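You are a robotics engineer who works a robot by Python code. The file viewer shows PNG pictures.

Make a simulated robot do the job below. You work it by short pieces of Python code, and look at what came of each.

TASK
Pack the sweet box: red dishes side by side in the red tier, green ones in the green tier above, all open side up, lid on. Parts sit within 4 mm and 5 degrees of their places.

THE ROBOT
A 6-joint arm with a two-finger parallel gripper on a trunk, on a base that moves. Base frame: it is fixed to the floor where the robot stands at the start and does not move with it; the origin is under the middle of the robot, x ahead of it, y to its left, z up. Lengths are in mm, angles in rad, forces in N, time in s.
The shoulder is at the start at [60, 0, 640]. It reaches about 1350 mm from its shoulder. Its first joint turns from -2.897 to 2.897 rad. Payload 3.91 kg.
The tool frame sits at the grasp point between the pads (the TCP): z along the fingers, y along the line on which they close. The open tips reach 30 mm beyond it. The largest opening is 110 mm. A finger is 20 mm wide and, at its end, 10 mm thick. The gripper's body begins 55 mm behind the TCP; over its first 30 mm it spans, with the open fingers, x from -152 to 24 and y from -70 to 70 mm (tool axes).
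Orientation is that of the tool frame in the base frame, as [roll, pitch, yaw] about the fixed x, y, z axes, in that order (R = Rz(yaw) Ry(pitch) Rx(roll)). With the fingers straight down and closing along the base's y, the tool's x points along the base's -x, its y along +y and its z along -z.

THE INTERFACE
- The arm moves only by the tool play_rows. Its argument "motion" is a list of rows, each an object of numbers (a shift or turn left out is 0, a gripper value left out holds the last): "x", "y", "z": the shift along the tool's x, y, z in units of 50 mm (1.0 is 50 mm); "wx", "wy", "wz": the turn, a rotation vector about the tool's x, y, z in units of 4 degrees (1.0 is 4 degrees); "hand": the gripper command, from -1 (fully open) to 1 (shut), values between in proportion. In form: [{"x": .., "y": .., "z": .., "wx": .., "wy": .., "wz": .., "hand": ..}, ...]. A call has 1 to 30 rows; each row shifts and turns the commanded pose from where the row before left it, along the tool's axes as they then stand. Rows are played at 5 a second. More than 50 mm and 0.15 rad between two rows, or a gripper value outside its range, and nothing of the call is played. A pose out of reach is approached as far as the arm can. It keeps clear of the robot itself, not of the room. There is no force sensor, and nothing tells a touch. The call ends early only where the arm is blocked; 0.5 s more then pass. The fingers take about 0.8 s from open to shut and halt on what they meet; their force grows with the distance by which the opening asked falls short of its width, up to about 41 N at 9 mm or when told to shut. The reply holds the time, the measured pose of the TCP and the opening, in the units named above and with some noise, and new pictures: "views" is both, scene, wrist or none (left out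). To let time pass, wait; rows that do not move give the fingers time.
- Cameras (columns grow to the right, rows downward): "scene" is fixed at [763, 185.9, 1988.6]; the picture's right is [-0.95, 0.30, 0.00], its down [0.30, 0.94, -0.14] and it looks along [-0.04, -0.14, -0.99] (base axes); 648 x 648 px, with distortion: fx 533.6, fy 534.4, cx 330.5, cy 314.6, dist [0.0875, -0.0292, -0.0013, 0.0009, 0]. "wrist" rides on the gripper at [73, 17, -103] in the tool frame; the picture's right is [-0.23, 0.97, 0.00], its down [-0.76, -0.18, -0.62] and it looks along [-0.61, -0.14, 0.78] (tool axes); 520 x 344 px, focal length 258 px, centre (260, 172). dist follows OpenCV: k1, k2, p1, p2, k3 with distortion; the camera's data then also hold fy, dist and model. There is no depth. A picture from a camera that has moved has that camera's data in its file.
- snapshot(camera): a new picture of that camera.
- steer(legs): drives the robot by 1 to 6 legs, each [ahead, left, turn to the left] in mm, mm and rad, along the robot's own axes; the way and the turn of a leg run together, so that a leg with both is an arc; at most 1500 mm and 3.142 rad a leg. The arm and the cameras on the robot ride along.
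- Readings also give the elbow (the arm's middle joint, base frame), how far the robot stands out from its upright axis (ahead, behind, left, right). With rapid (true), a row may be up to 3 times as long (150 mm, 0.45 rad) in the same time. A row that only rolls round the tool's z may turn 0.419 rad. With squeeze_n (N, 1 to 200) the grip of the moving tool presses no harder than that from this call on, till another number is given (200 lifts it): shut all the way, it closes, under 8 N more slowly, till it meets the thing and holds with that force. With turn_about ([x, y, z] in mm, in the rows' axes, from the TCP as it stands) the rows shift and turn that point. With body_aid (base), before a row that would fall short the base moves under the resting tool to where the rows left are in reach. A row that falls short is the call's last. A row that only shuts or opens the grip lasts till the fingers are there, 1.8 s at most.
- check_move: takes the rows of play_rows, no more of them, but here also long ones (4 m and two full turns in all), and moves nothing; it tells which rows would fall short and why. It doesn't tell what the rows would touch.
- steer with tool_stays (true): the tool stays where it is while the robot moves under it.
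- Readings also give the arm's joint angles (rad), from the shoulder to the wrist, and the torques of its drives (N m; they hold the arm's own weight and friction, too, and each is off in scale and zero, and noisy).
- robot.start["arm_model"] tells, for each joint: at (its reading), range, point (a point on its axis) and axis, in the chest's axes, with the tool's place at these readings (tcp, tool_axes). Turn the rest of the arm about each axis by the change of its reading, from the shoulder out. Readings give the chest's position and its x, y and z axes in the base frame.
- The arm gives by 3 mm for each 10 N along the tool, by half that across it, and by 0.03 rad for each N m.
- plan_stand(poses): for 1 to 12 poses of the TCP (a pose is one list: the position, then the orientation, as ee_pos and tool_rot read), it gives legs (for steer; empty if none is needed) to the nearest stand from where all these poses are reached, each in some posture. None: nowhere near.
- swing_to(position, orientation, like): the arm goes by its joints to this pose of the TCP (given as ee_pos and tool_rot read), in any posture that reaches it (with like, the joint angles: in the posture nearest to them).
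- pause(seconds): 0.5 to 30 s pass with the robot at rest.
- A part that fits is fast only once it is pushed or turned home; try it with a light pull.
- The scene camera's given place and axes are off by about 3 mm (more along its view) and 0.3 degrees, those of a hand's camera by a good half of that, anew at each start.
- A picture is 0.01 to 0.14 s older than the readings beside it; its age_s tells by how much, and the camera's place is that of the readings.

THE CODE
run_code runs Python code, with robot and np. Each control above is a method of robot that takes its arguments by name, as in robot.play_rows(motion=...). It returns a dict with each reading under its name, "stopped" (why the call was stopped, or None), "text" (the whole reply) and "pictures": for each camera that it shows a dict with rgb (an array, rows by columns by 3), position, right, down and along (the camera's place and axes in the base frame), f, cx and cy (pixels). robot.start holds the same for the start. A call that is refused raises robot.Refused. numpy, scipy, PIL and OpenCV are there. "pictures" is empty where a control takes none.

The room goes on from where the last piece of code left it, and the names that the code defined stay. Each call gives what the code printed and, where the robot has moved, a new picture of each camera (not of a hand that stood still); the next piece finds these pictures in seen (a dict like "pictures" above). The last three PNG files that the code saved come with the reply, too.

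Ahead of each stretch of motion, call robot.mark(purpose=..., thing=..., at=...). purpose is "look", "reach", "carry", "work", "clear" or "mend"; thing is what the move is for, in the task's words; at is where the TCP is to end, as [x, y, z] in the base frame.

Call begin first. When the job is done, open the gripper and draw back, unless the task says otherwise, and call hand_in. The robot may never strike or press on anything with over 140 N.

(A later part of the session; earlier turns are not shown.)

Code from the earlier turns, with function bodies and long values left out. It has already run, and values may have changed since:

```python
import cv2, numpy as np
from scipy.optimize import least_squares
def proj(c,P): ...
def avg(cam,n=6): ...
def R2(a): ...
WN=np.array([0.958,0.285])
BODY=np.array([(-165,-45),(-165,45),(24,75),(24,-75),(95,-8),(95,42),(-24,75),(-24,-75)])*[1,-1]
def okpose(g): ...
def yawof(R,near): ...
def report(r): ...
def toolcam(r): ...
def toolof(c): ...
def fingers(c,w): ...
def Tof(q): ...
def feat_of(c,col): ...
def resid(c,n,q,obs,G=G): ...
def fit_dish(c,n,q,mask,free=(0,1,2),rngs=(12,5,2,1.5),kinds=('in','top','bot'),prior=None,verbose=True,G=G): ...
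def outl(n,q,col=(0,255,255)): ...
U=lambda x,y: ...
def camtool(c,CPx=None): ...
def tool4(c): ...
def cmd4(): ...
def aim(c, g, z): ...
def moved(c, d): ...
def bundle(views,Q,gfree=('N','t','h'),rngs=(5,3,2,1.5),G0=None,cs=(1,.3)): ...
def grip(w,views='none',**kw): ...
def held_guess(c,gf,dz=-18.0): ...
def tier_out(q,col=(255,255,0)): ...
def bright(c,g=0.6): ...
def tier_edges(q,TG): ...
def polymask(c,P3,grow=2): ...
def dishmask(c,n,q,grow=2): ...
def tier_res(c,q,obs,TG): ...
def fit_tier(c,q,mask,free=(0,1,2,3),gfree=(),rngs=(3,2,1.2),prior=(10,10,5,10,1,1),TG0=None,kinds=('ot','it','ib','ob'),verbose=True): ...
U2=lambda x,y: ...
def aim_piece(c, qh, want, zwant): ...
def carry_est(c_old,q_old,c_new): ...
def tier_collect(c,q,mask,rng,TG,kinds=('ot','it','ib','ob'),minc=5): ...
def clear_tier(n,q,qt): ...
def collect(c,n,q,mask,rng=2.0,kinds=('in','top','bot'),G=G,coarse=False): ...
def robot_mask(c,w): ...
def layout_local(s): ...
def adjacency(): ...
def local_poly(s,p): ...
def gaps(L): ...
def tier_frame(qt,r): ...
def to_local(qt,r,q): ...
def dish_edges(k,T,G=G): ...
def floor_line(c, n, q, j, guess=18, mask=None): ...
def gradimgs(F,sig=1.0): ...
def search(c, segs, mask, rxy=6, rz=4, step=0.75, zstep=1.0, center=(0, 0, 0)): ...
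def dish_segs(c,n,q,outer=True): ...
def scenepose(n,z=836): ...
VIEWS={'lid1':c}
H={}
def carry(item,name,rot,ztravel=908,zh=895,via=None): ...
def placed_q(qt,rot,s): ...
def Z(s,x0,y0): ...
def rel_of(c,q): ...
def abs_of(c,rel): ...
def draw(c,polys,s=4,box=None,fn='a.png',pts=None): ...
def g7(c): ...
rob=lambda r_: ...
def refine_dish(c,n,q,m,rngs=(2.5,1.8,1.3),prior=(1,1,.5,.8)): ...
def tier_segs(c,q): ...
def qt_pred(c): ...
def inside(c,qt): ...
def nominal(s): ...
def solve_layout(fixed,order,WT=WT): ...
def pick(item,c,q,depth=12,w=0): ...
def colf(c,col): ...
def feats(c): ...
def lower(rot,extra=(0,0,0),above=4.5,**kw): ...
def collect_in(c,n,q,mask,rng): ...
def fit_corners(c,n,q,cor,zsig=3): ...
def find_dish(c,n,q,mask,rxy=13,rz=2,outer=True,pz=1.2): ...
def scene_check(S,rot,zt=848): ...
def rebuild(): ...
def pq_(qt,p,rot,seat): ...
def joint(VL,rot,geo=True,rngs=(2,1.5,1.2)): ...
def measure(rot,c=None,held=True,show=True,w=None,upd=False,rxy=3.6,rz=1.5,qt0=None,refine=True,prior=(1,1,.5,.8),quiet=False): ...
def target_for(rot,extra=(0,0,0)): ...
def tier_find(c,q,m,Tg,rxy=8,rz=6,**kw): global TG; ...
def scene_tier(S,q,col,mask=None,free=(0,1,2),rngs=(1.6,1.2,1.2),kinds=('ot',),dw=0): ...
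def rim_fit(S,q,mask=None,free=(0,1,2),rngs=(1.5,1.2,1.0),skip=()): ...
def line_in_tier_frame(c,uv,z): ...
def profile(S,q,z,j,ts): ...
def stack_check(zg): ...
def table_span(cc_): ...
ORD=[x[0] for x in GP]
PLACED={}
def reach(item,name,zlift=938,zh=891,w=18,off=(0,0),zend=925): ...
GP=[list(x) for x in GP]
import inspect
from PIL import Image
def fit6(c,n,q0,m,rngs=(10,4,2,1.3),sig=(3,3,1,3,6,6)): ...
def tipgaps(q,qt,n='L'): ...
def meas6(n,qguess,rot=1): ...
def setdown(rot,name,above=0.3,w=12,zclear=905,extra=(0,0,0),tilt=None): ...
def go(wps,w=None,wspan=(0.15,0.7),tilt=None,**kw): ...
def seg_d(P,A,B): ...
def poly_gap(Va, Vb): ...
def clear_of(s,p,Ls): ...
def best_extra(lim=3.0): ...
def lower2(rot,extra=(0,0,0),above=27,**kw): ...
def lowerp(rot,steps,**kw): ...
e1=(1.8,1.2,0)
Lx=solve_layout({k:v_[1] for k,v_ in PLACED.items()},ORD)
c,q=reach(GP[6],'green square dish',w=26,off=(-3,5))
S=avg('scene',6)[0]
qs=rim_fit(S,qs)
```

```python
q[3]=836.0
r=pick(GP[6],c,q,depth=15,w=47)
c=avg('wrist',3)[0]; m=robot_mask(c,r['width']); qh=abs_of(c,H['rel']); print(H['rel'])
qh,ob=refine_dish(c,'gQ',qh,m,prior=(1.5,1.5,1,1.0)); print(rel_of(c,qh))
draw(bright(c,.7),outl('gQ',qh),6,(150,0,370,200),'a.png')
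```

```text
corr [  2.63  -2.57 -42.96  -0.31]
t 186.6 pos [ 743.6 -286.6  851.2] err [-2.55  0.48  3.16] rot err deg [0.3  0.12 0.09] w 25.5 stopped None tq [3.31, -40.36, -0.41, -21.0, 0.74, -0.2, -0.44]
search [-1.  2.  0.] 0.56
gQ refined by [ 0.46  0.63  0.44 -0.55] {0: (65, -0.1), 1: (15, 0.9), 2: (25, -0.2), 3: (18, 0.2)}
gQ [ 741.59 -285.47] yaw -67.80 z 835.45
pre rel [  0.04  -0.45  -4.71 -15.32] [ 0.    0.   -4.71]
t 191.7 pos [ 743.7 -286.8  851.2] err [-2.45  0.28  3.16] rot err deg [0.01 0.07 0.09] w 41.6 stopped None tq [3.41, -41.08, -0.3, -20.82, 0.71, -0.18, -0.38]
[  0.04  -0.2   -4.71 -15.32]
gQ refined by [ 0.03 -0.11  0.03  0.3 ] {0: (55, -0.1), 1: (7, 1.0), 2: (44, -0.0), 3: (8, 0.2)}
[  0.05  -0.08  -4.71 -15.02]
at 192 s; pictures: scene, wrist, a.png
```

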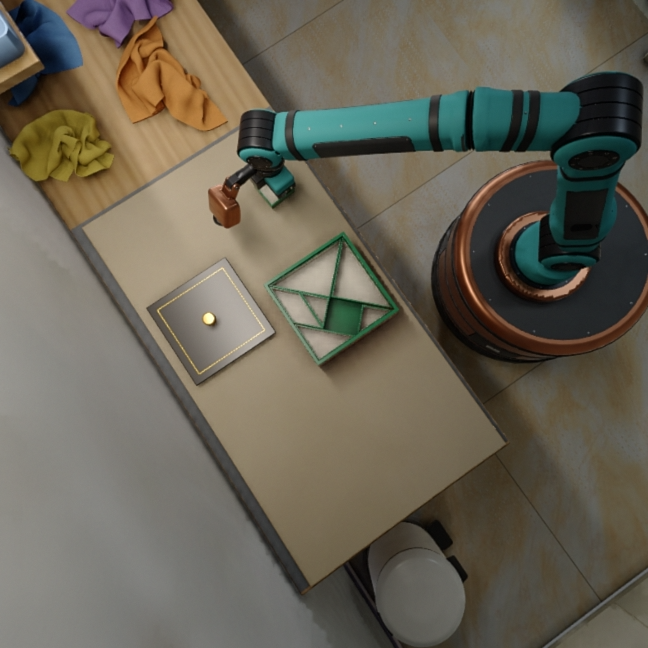

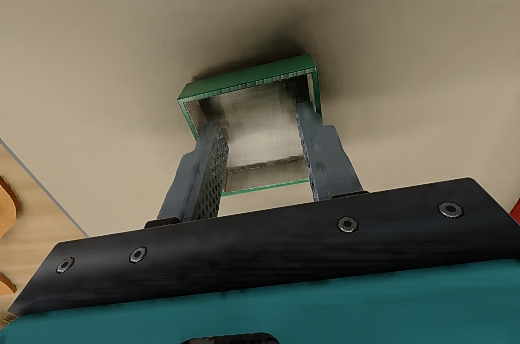

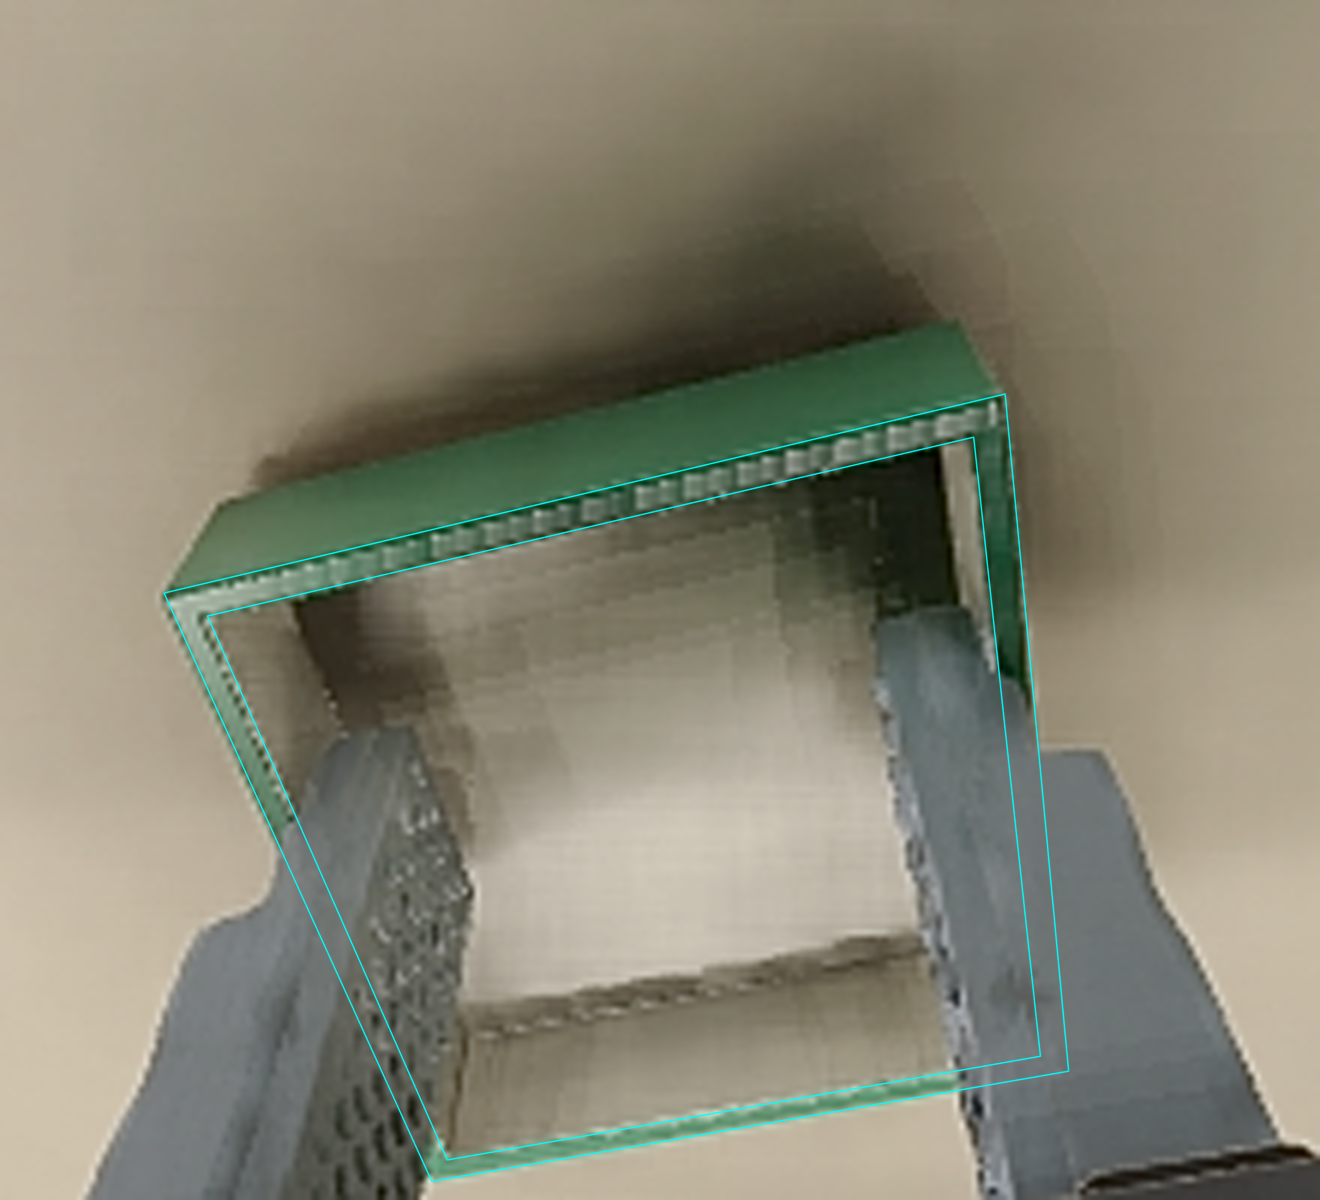

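```python
H['rel']=rel_of(c,qh)
carry(GP[6],'green square dish',1,ztravel=944,zh=922)
measure(1,upd=True); ex=best_extra(); print(H['rel'])
```

```text
t 195.5 pos [683.8  45.2 923. ] err [-2.88  0.37  1.  ] rot err deg [ 0.03 -0.18  0.07] w 41.6 stopped None tq [2.57, -29.08, -0.37, -20.77, 0.7, -0.23, -0.38]
gQ refined by [ 0.3  -0.2   0.34 -0.02] {0: (65, -0.0), 1: (11, 0.1), 2: (39, -0.0), 3: (8, 1.0)}
assembly search [ 1.8  -1.8   0.75] 0.62
tier [700.16  -3.  ] yaw 16.98 z 882.69 tilt [0.08 0.07] {'ot1': (78, 0.4), 'ot2': (85, 0.2), 'it1': (80, -0.1), 'it2': (76, -0.3)}
   L1 shift [ 0.04  0.18 -0.04] {1: (92, -0.0), 2: (36, 0.1)}
   L2 shift [-0.08 -0.22  0.13] {1: (44, 0.1), 2: (122, 0.0)}
   T2 shift [0.14 0.05 0.09] {0: (45, 0.0), 1: (57, 0.1)}
   P shift [-0.1  -0.11 -0.23] {0: (72, -0.1), 1: (16, -0.1), 2: (52, -0.2), 3: (40, 0.0)}
   M shift [ 0.2  -0.   -0.02] {2: (15, 0.2)}
   T1 shift [ 0.11  0.12 -0.05] {0: (48, -0.1), 2: (44, -0.0)}
off target [2.7  1.92 0.47] above seat 31.2
gaps now  {('L2', 'Q'): [3.1, 2.7], ('M', 'Q'): [2.1, 1.5], ('T1', 'Q'): [6.8, 6.0], ('T2', 'Q'): [-0.2, -0.7]}
gaps goal {('L2', 'Q'): [2.3, 2.4], ('M', 'Q'): [2.4, 2.3], ('T1', 'Q'): [3.3, 3.0], ('T2', 'Q'): [2.8, 2.8]}
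now {'w+x': 0.3, 'L1': 4.3, 'L2': 2.7, 'T2': -0.7, 'P': 5.4, 'M': 1.5, 'T1': 6.0}
target {'w+x': 3.0, 'L1': 1.3, 'L2': 2.3, 'T2': 2.8, 'P': 1.9, 'M': 2.3, 'T1': 3.0} from nominal [-0.93 -0.47  0.08]
extra [0.45 0.6  0.03] {'w+x': 2.5, 'L1': 2.0, 'L2': 2.2, 'T2': 2.1, 'P': 2.6, 'M': 2.4, 'T1': 3.7}
[  0.09   0.28  -4.71 -15.04]
at 195 s; pictures: scene, wrist, a.png
```

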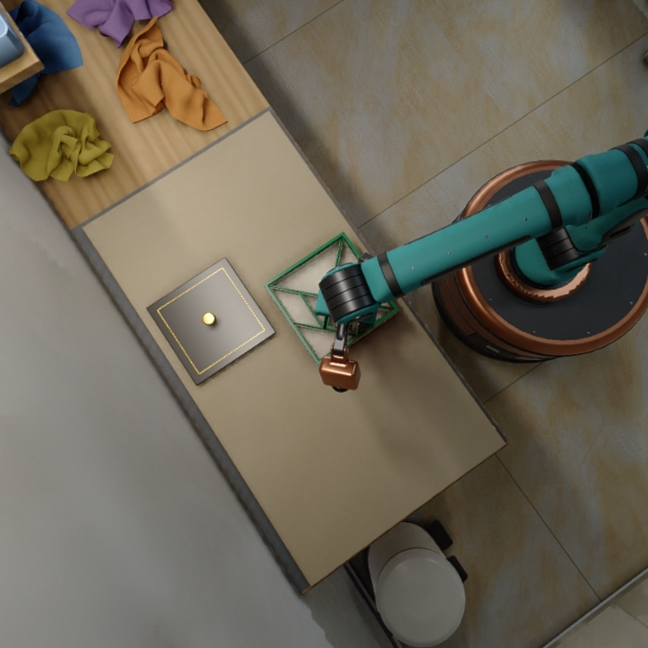

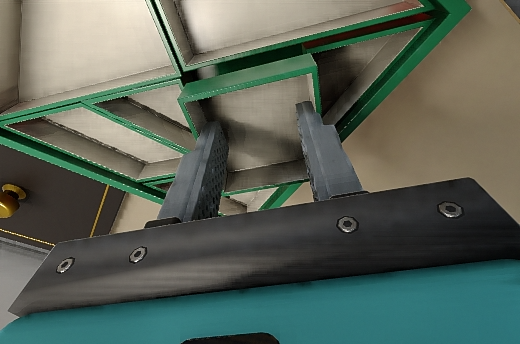

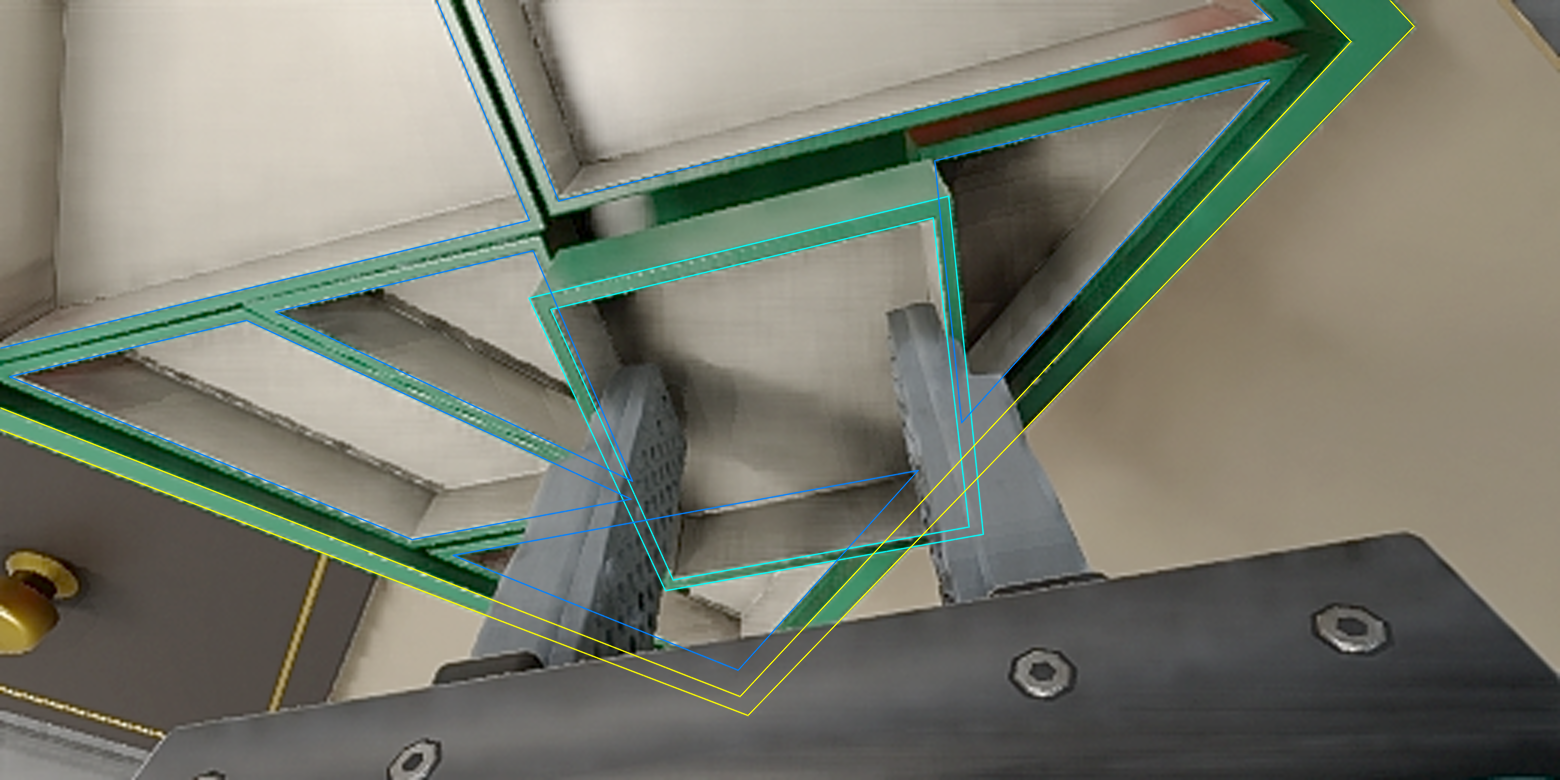

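```python
ex=lower2(1,(0.6,1.0,0),above=23.5,upd=True); print(H['rel'])
```

```text
move [ 1.49 -1.74 -7.66 -0.47]
t 196.6 pos [685.2  44.2 915.5] err [-2.97  1.11  1.16] rot err deg [ 0.11 -0.16  0.03] w 41.6 stopped None tq [1.92, -28.67, -0.22, -22.62, 0.7, -0.09, -0.26]
gQ refined by [ 0.26  0.01  0.01 -0.38] {0: (65, -0.0), 1: (11, -0.0), 2: (44, 0.0)}
assembly search [ 3.  -1.2  1.5] 0.62
tier [701.51  -2.5 ] yaw 16.95 z 883.51 tilt [0.07 0.17] {'ot1': (76, 0.4), 'ot2': (79, 0.2), 'it1': (77, -0.1), 'it2': (81, -0.3)}
   L1 shift [ 0.03  0.09 -0.03] {1: (92, 0.1), 2: (49, -0.2)}
   L2 shift [-0.02 -0.13  0.11] {1: (58, 0.0), 2: (128, 0.0)}
   T2 shift [0.15 0.05 0.1 ] {0: (52, 0.4), 1: (60, 0.1), 2: (9, 0.2)}
   P shift [-0.03 -0.06 -0.14] {0: (74, -0.1), 1: (12, -0.1), 2: (52, -0.1), 3: (40, -0.1)}
   M shift [-0.03  0.   -0.01] {2: (15, 0.0)}
   T1 shift [ 0.1   0.1  -0.02] {0: (48, -0.1), 2: (45, 0.0)}
off target [ 1.15  1.1  -0.06] above seat 23.5
gaps now  {('L2', 'Q'): [2.2, 2.5], ('M', 'Q'): [2.3, 2.2], ('T1', 'Q'): [4.8, 4.6], ('T2', 'Q'): [1.2, 1.3]}
gaps goal {('L2', 'Q'): [2.2, 2.4], ('M', 'Q'): [2.3, 2.2], ('T1', 'Q'): [3.3, 3.0], ('T2', 'Q'): [2.8, 2.9]}
now {'w+x': 1.8, 'L1': 2.9, 'L2': 2.2, 'T2': 1.2, 'P': 3.5, 'M': 2.2, 'T1': 4.6}
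target {'w+x': 3.0, 'L1': 1.3, 'L2': 2.2, 'T2': 2.8, 'P': 1.9, 'M': 2.2, 'T1': 3.0} from nominal [-0.93 -0.42  0.09]
extra [0.46 0.59 0.03] {'w+x': 2.5, 'L1': 2.0, 'L2': 2.1, 'T2': 2.1, 'P': 2.7, 'M': 2.3, 'T1': 3.7}
[ -0.05   0.5   -4.71 -15.42]
at 197 s; pictures: scene, wrist, a.png
```

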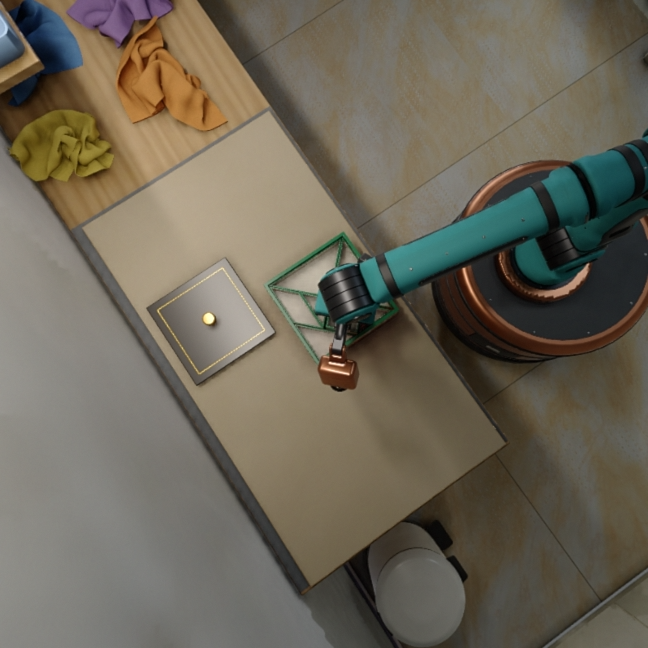

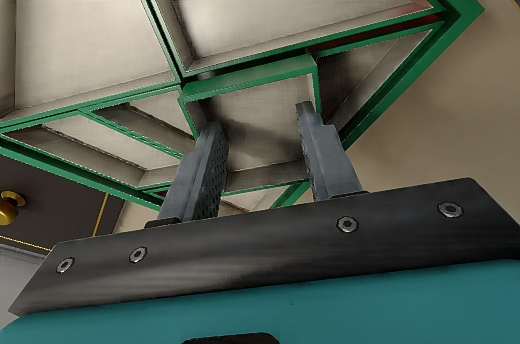

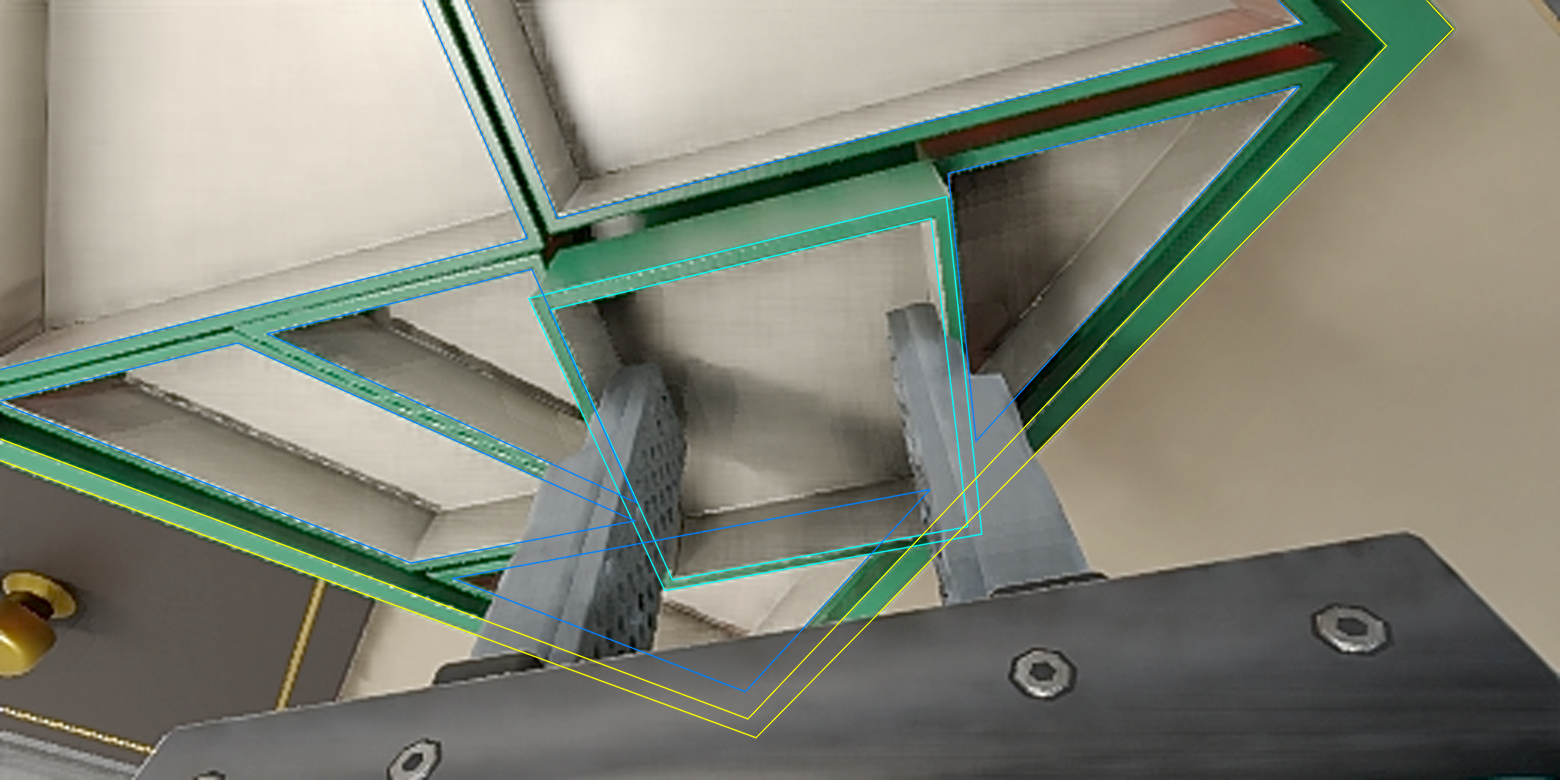

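```python
e1=(0.1,0.1,0)
ex=lowerp(1,[(e1,23.3),(e1,22),(e1,19),(e1,14),(e1,10)]); print(H['rel'])
```

```text
moves [[1.3, -0.7, -0.2, 0.1], [1.3, -0.7, -1.5, 0.1], [1.3, -0.7, -4.5, 0.1], [1.3, -0.7, -9.5, 0.1], [1.3, -0.7, -13.5, 0.1]]
t 198.1 pos [687.4  43.8 902.4] err [-2.03  1.42  1.61] rot err deg [ 0.16 -0.06 -0.03] w 41.6 stopped None tq [2.0, -29.16, -0.24, -21.22, 0.74, -0.24, -0.26]
gQ refined by [ 0.01  0.02  0.04 -0.09] {0: (65, -0.0), 1: (11, 0.0), 2: (43, -0.0)}
assembly search [ 1.2 -1.2  1.5] 0.62
tier [699.65  -2.48] yaw 16.91 z 883.84 tilt [0.09 0.14] {'ot1': (71, 0.4), 'ot2': (67, 0.3), 'it1': (75, -0.2), 'it2': (67, -0.3), 'it3': (12, -0.1)}
   L1 shift [-0.14 -0.06 -0.04] {1: (88, 0.0), 2: (73, -0.2)}
   L2 shift [-0.05 -0.01  0.09] {1: (77, 0.0), 2: (139, 0.0)}
   T2 shift [0.18 0.23 0.1 ] {0: (51, 0.3), 1: (65, 0.0)}
   P shift [-0.02  0.03 -0.07] {0: (73, -0.1), 1: (11, -0.1), 2: (53, -0.1), 3: (34, -0.1)}
   M shift [-0.09 -0.    0.03] {2: (14, -0.1)}
   T1 shift [0.07 0.13 0.01] {0: (49, 0.1), 1: (4, 0.6), 2: (48, -0.0)}
off target [-0.68  0.59 -0.02] above seat 10.7
gaps now  {('L2', 'Q'): [1.3, 1.5], ('M', 'Q'): [3.2, 3.1], ('T1', 'Q'): [3.2, 2.9], ('T2', 'Q'): [3.0, 3.1]}
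gaps goal {('L2', 'Q'): [2.2, 2.4], ('M', 'Q'): [2.3, 2.2], ('T1', 'Q'): [3.3, 2.9], ('T2', 'Q'): [3.0, 3.1]}
now {'w+x': 3.7, 'L1': 1.5, 'L2': 1.3, 'T2': 3.0, 'P': 2.3, 'M': 3.1, 'T1': 2.9}
target {'w+x': 3.0, 'L1': 1.6, 'L2': 2.2, 'T2': 3.0, 'P': 1.9, 'M': 2.2, 'T1': 2.9} from nominal [-0.94 -0.34  0.11]
extra [0.44 0.57 0.04] {'w+x': 2.6, 'L1': 2.2, 'L2': 2.1, 'T2': 2.3, 'P': 2.7, 'M': 2.3, 'T1': 3.6}
[ -0.07   0.49  -4.7  -15.51]
at 198 s; pictures: scene, wrist, a.png
```

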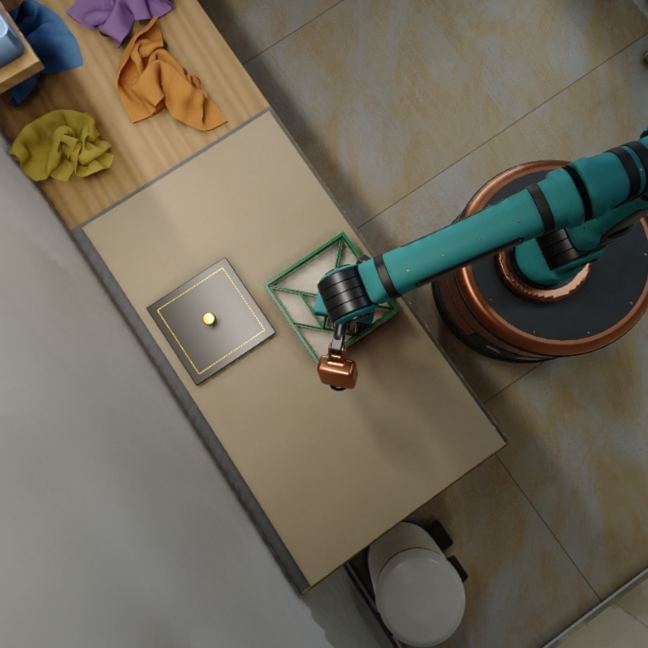

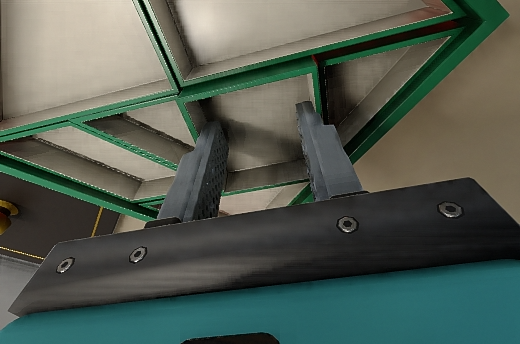

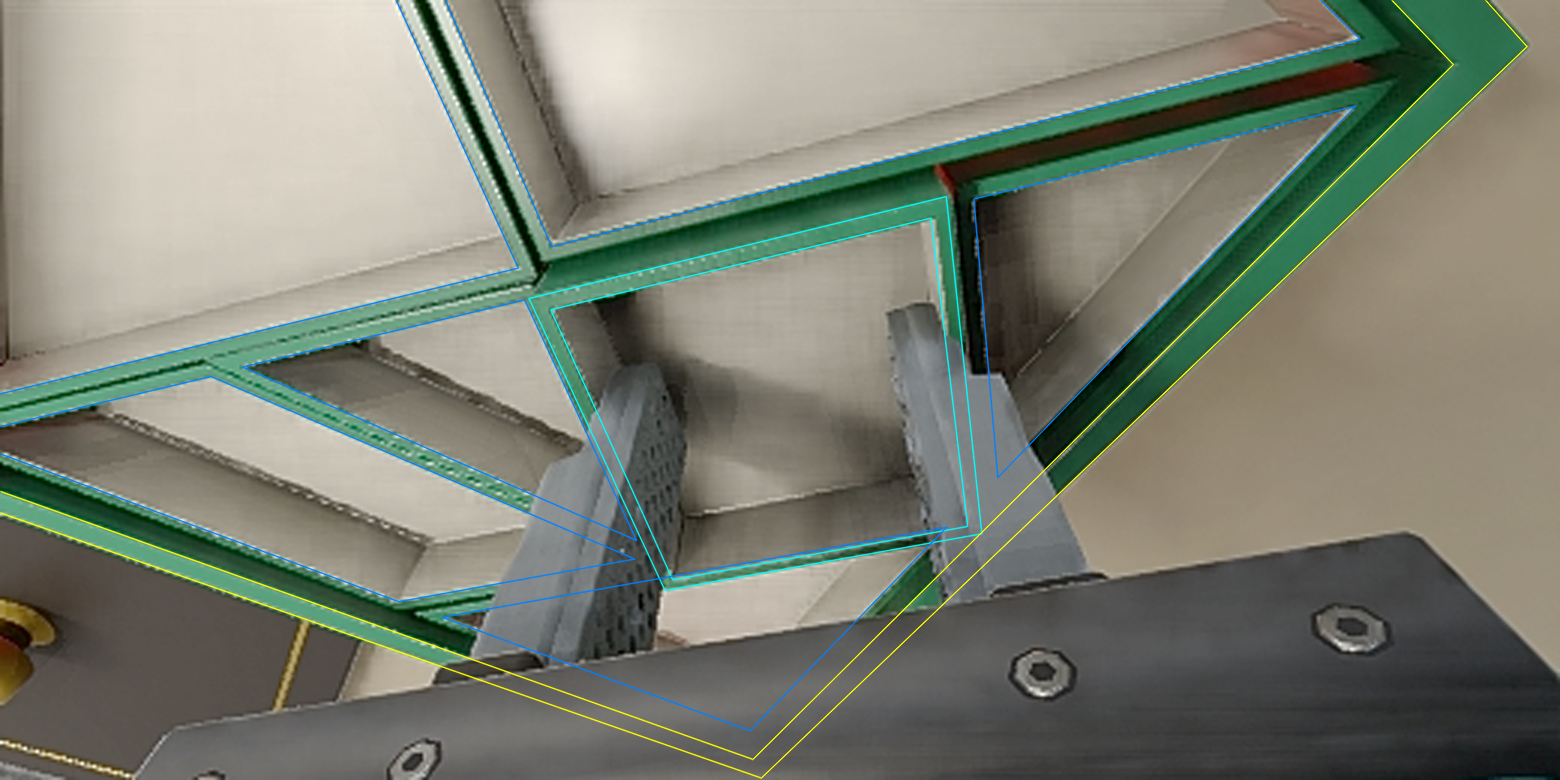

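```python
setdown(1,'green square dish',above=0.3,w=28,zclear=940,extra=(0.8,0.2,0))
print({k:((PLACED[k][1]-nominal(k))*[1,1,57.3]).round(2) for k in PLACED})
```

```text
move [ -0.06   1.53 -10.41   0.02]
t 199.5 pos [686.7  44.8 892.3] err [-2.67  0.9   1.92] rot err deg [ 0.11 -0.16 -0.05] w 41.6 stopped None tq [3.53, -28.87, -0.55, -21.39, 0.61, -0.18, -0.33]
t 200.2 pos [686.5  44.9 892. ] err [-2.87  1.    1.62] rot err deg [ 0.06 -0.01 -0.05] w 28.1 stopped None tq [2.74, -29.05, -0.54, -20.75, 0.63, 0.01, -0.35]
gQ refined by [-0.48 -0.43 -0.06  0.21] {0: (65, -0.1), 1: (17, 0.3), 2: (28, -0.3), 3: (18, 0.4)}
assembly search [ 2.4  -1.2   0.75] 0.61
tier [701.18  -2.54] yaw 17.02 z 882.80 tilt [0.09 0.13] {'ot1': (66, 0.4), 'ot2': (84, 0.3), 'it1': (73, -0.2), 'it2': (74, -0.3), 'it3': (10, -0.1)}
   L1 shift [-0.1  -0.01 -0.05] {1: (81, 0.1), 2: (100, -0.1)}
   L2 shift [-0.05 -0.04  0.18] {1: (92, -0.1), 2: (75, 0.1)}
   T2 shift [0.05 0.05 0.02] {0: (60, 0.5), 1: (71, 0.1), 2: (35, 0.1)}
   P shift [-0.09  0.05 -0.04] {0: (68, -0.1), 1: (23, -0.1), 2: (64, -0.1), 3: (25, 0.0)}
   M shift [0.03 0.14 0.11] {0: (39, -0.1), 1: (6, -0.4)}
   T1 shift [ 0.2   0.23 -0.01] {0: (60, 0.2), 1: (24, 0.2), 2: (51, 0.1)}
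off target [ 1.13  0.18 -0.13] above seat -0.0
gaps now  {('L2', 'Q'): [2.8, 3.1], ('M', 'Q'): [1.6, 1.6], ('T1', 'Q'): [4.0, 3.7], ('T2', 'Q'): [1.8, 2.0]}
gaps goal {('L2', 'Q'): [2.2, 2.4], ('M', 'Q'): [2.3, 2.2], ('T1', 'Q'): [3.1, 2.7], ('T2', 'Q'): [2.8, 2.8]}
from nominal [ 0.18 -0.16  0.02]
{'L1': array([ 0.29, -1.04, -0.28]), 'L2': array([-1.36,  0.16,  0.25]), 'T2': array([ 0.82, -0.51,  0.14]), 'P': array([ 0.01,  0.11, -0.13]), 'M': array([0.68, 0.29, 0.02]), 'T1': array([-1.82, -1.5 , -0.18]), 'Q': array([ 0.18, -0.16,  0.02])}
at 200 s; pictures: scene, wrist, a.png
```

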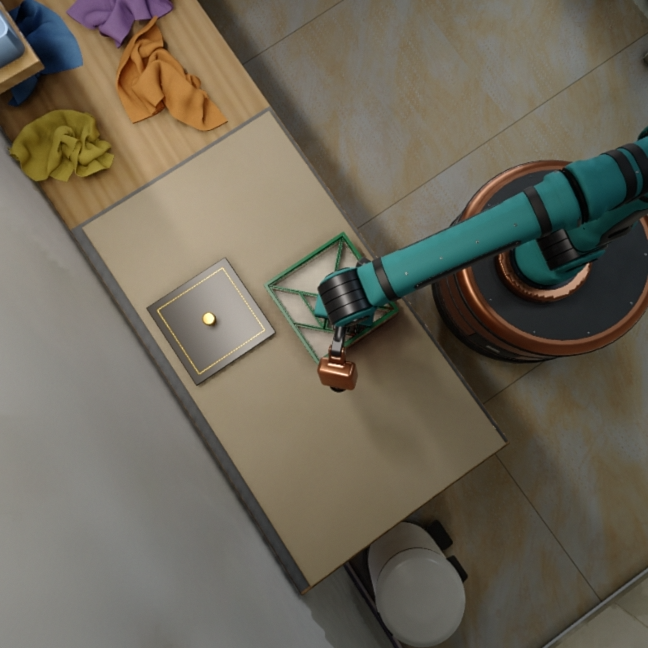

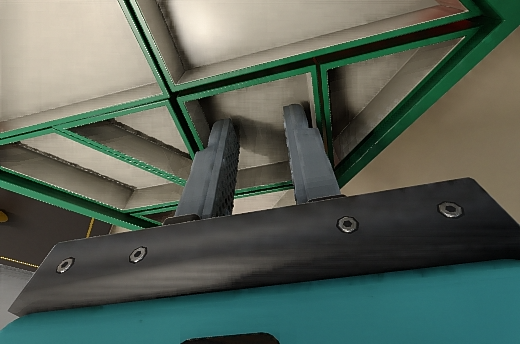

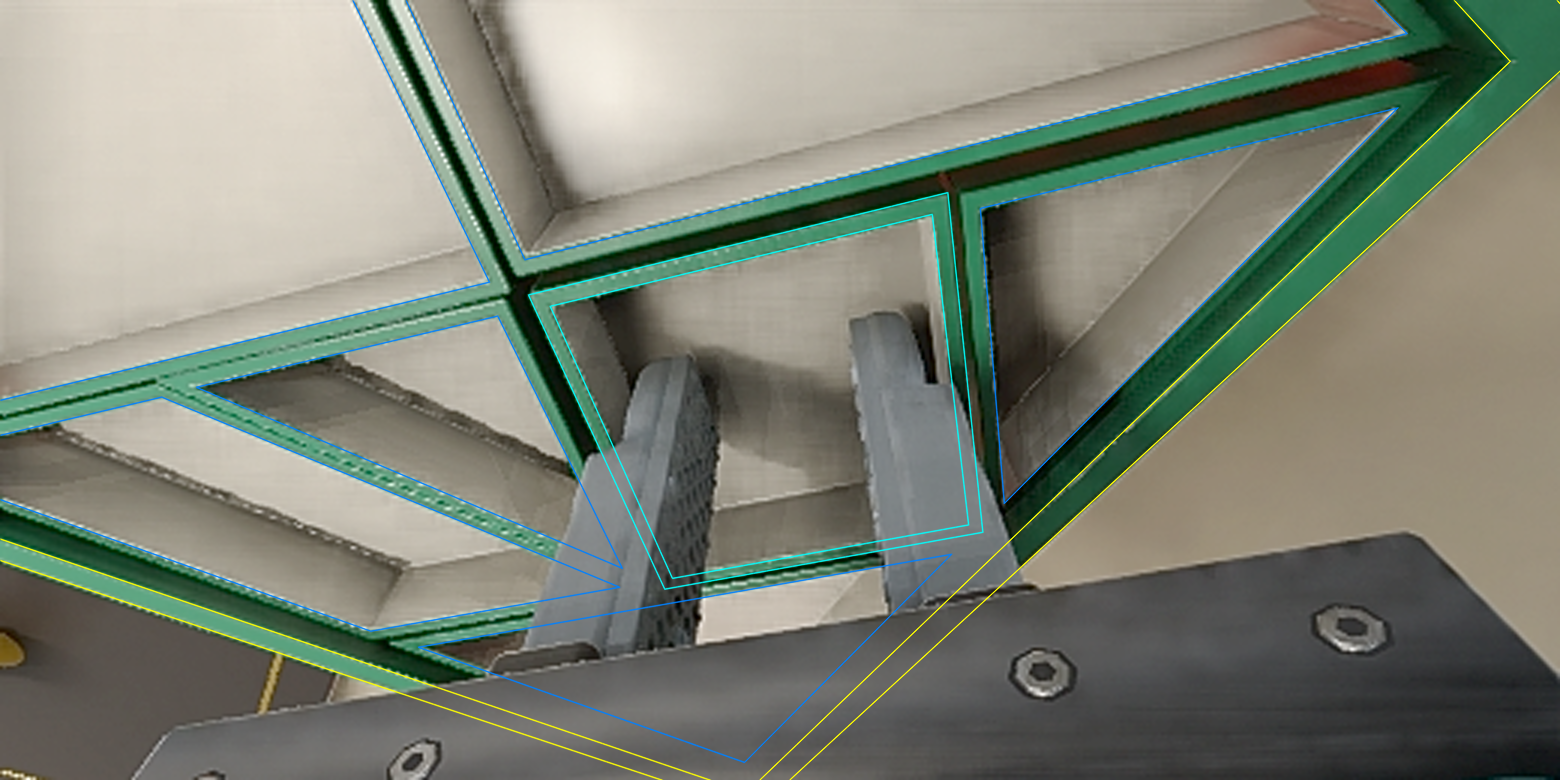

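```python
GREEN_PLACED=dict(PLACED)
S=avg('scene',8)[0]
ims=[]
for k in ['lid1','lid2','lid3','lid4','lid6','lid7']:
    c_=VIEWS[k]; uv=proj(c_,[[965,-41,840]])[0]; print(k,c_['position'].round(0),uv.round(0))
def crop(c_,uv,h=40,s=9):
    im=Image.fromarray(np.clip(bright(c_,.7)['rgb'],0,255).astype(np.uint8)); x0,y0=int(uv[0]-h),int(uv[1]-h)
    return np.array(im.crop((x0,y0,x0+2*h,y0+2*h)).resize((2*h*s,2*h*s),Image.BICUBIC)),(x0,y0)
out=[crop(VIEWS[k],proj(VIEWS[k],[[965,-41,838]])[0]) for k in ('lid4','lid6','lid7','lid1')]; print([o[1] for o in out])
Image.fromarray(np.vstack([np.hstack([out[0][0],out[1][0]]),np.hstack([out[2][0],out[3][0]])])).save('a.png')
Image.fromarray(np.hstack([np.clip(bright(VIEWS[k],.7)['rgb'],0,255).astype(np.uint8) for k in ('lid1','lid2')])).resize((1560,516),Image.BICUBIC).save('b.png')
```

```text
lid1 [911. 167. 998.] [491. 167.]
lid2 [ 888. -128.  998.] [ 543. -418.]
lid3 [ 933. -252.  994.] [388. 221.]
lid4 [ 745.   78. 1033.] [494. 155.]
lid6 [ 663.  -34. 1034.] [ 40. 201.]
lid7 [ 662.  -34. 1005.] [ 22. 225.]
[(452, 113), (1, 159), (-16, 183), (449, 125)]
at 200 s; pictures: a.png, b.png
```

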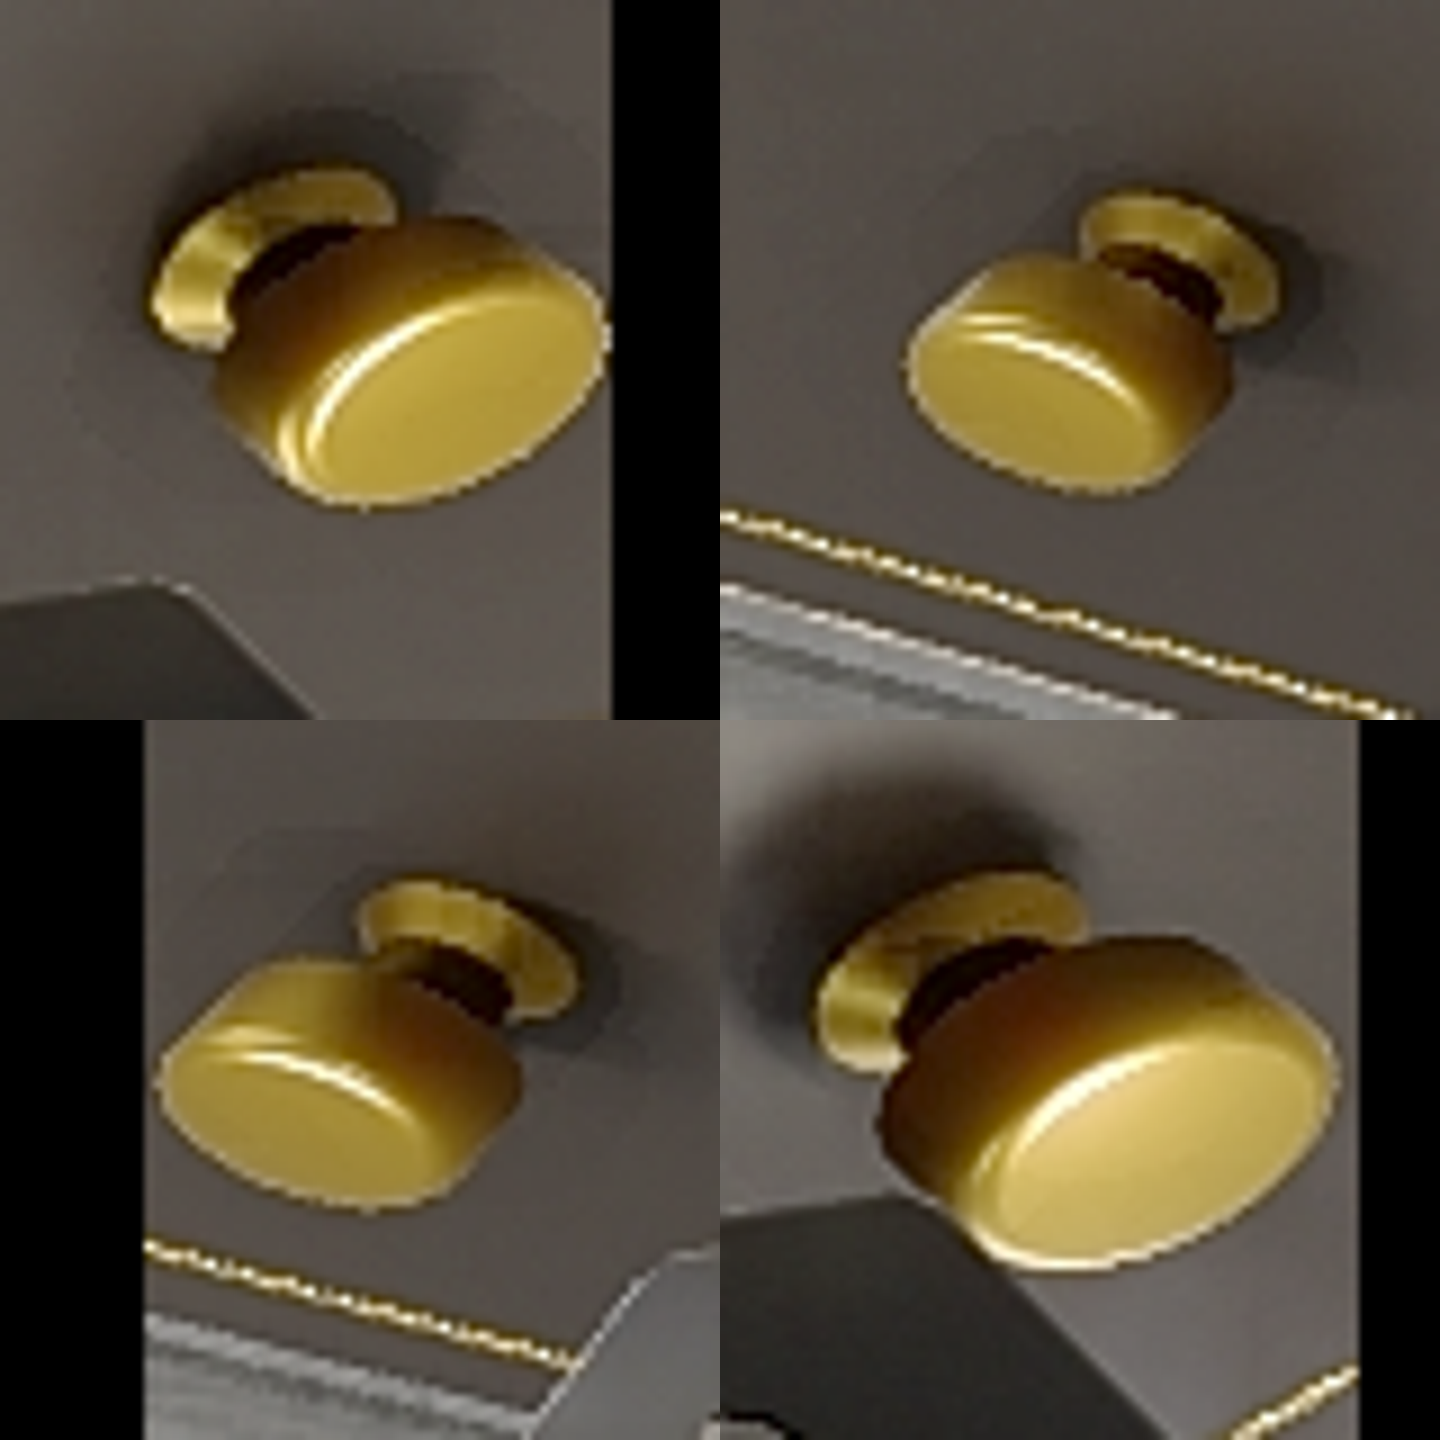

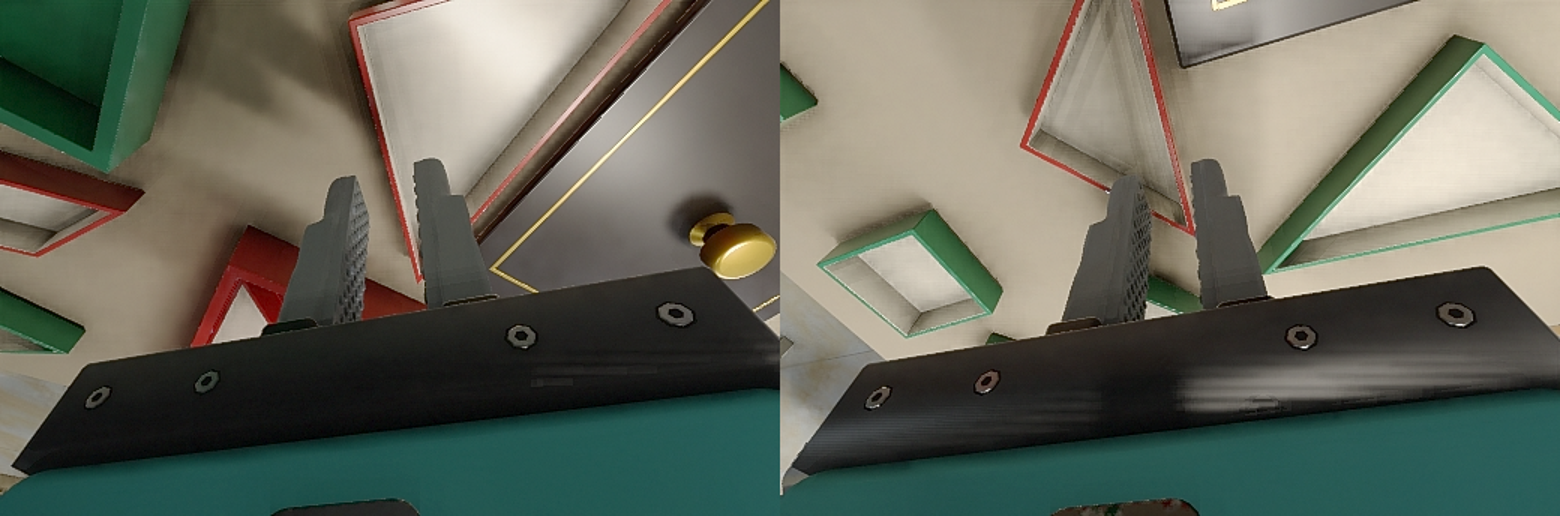

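```python
from scipy.spatial import ConvexHull
ang=np.linspace(0,2*np.pi,48,endpoint=False)
def ring(x,y,r,z): return np.c_[x+r*np.cos(ang),y+r*np.sin(ang),np.full(len(ang),z)]
def knob_parts(p,x,y):
    zl,zb,zt,r,rb=p
    return [np.vstack([ring(x,y,r-1.2,zb),ring(x,y,r,zb+1.2),ring(x,y,r,zt-2.5),ring(x,y,r-.7,zt-.7),ring(x,y,r-2.5,zt)]),np.vstack([ring(x,y,rb,zl),ring(x,y,rb,zl+.6),ring(x,y,rb*.62,zl+3)]),np.vstack([ring(x,y,rb*.62,zl),ring(x,y,rb*.62,zb)])]
def sil_pts(c_,P0):
    uv=proj(c_,[P0])[0]; x0,y0=int(uv[0]-36),int(uv[1]-32)
    im=c_['rgb'].astype(np.float32); g=(im[...,0]-im[...,2])/(im[...,0]+im[...,2]+12)
    M=np.float32([[6,0,-6*x0],[0,6,-6*y0]]); gg=cv2.warpAffine(g,M,(72*6,64*6),flags=cv2.INTER_CUBIC)
    mk=(gg>.27).astype(np.uint8); n_,lab,st,_=cv2.connectedComponentsWithStats(cv2.morphologyEx(mk,cv2.MORPH_CLOSE,np.ones((9,9),np.uint8))); k=1+st[1:,4].argmax()
    cn=max(cv2.findContours((lab==k).astype(np.uint8),cv2.RETR_EXTERNAL,cv2.CHAIN_APPROX_NONE)[0],key=len)[::6,0]/6+[x0,y0]
    return cn[(cn[:,0]<517)&(cn[:,0]>2)]
def sil_res(c_,pts,parts):
    ds=[]
    for P in parts:
        uv=proj(c_,P); h=ConvexHull(uv); ds.append((pts@h.equations[:,:2].T+h.equations[:,2]).max(1))
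    return np.min(ds,axis=0)
KV=['lid4','lid6','lid7','lid1']; PT={k:sil_pts(VIEWS[k],[965,-41,838]) for k in KV}
def res(x):
    o=[rob(sil_res(VIEWS[k],PT[k],knob_parts(x[2:7]+np.r_[[x[9+3*i]]*3,0,0],x[0]+x[7+3*i],x[1]+x[8+3*i]))) for i,k in enumerate(KV)]
    return np.r_[np.concatenate(o),x[7:]*1.0]
s_=least_squares(res,np.r_[965,-41,822,835,850,15,11,np.zeros(12)]); KN=s_.x; print(KN.round(1),np.std(s_.fun))
ims=[]
for i,k in enumerate(KV):
    uv=proj(VIEWS[k],[[965,-41,838]])[0]; parts=knob_parts(KN[2:7]+np.r_[[KN[9+3*i]]*3,0,0],KN[0]+KN[7+3*i],KN[1]+KN[8+3*i])
    im,(x0,y0)=crop(VIEWS[k],uv); im=im.copy()
    for P in parts[:2]:
        w_=proj(VIEWS[k],P); w_=w_[ConvexHull(w_).vertices]; cv2.polylines(im,[(((w_-[x0,y0])+.5)*9).astype(np.int32)],True,(0,255,255),1)
    ims.append(im)
Image.fromarray(np.vstack([np.hstack(ims[:2]),np.hstack(ims[2:])])).resize((1000,1000)).save('a.png')
```

```text
[965.3 -41.2 818.1 832.8 846.9  14.3  12.3   1.    1.9   0.5  -0.   -0.2   0.3  -0.2  -1.   -0.5  -0.7  -0.7  -0.3] 0.4043674244618534
at 200 s; pictures: a.png
```

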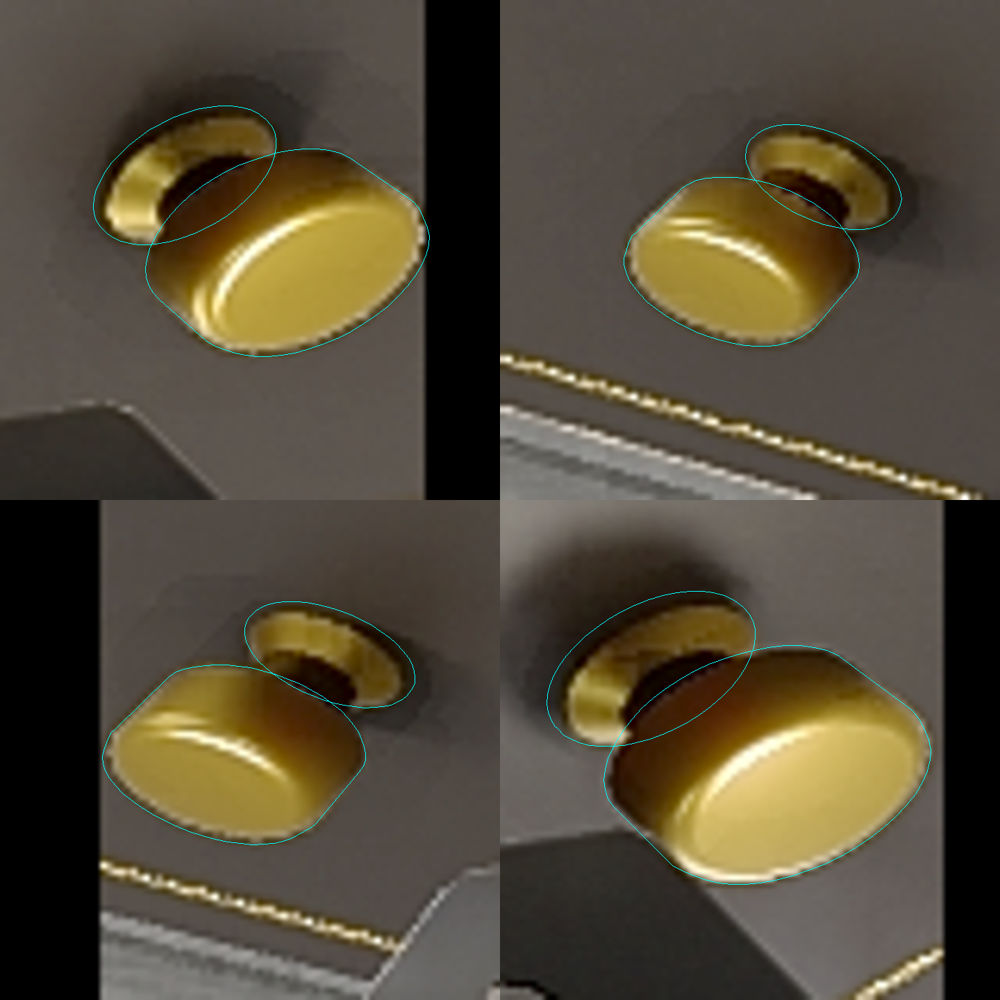

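```python
c4=cmd4(); psi=np.radians(287)
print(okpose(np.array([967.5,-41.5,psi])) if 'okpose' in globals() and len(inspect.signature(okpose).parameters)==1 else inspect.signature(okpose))
B_=BODY.astype(float)*[1,-1]; 
for a in np.linspace(0,1,6):
    p_=c4[:2]+(np.array([967.5,-41.5])-c4[:2])*a; ya=c4[3]+(psi-c4[3])*a; print(round(a,1),((B_@R2(ya).T+p_)@np.array(WN)).max().round(0),((BODY@R2(ya).T+p_)@np.array(WN)).max().round(0))
robot.mark(purpose='reach',thing='lid',at=[965.0,-41.0,856.0])
r=go([(c4[0],c4[1],940,c4[3]),(967.5,-42,930,psi),(967.5,-42,893,psi)],w=52,wspan=(.35,.8),rad=[20,20])
cL=avg('wrist',3)[0]
draw(bright(cL,.7),[(ring(KN[0],KN[1],13.8,z),(0,255,255)) for z in (833,846.5)],3,(0,0,520,260),'a.png')
```

```text
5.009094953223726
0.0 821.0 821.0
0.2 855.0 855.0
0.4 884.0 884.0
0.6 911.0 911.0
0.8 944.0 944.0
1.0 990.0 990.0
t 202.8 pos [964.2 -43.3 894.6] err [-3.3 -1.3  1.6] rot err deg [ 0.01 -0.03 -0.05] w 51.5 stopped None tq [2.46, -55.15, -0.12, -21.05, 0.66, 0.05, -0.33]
at 203 s; pictures: scene, wrist, a.png
```

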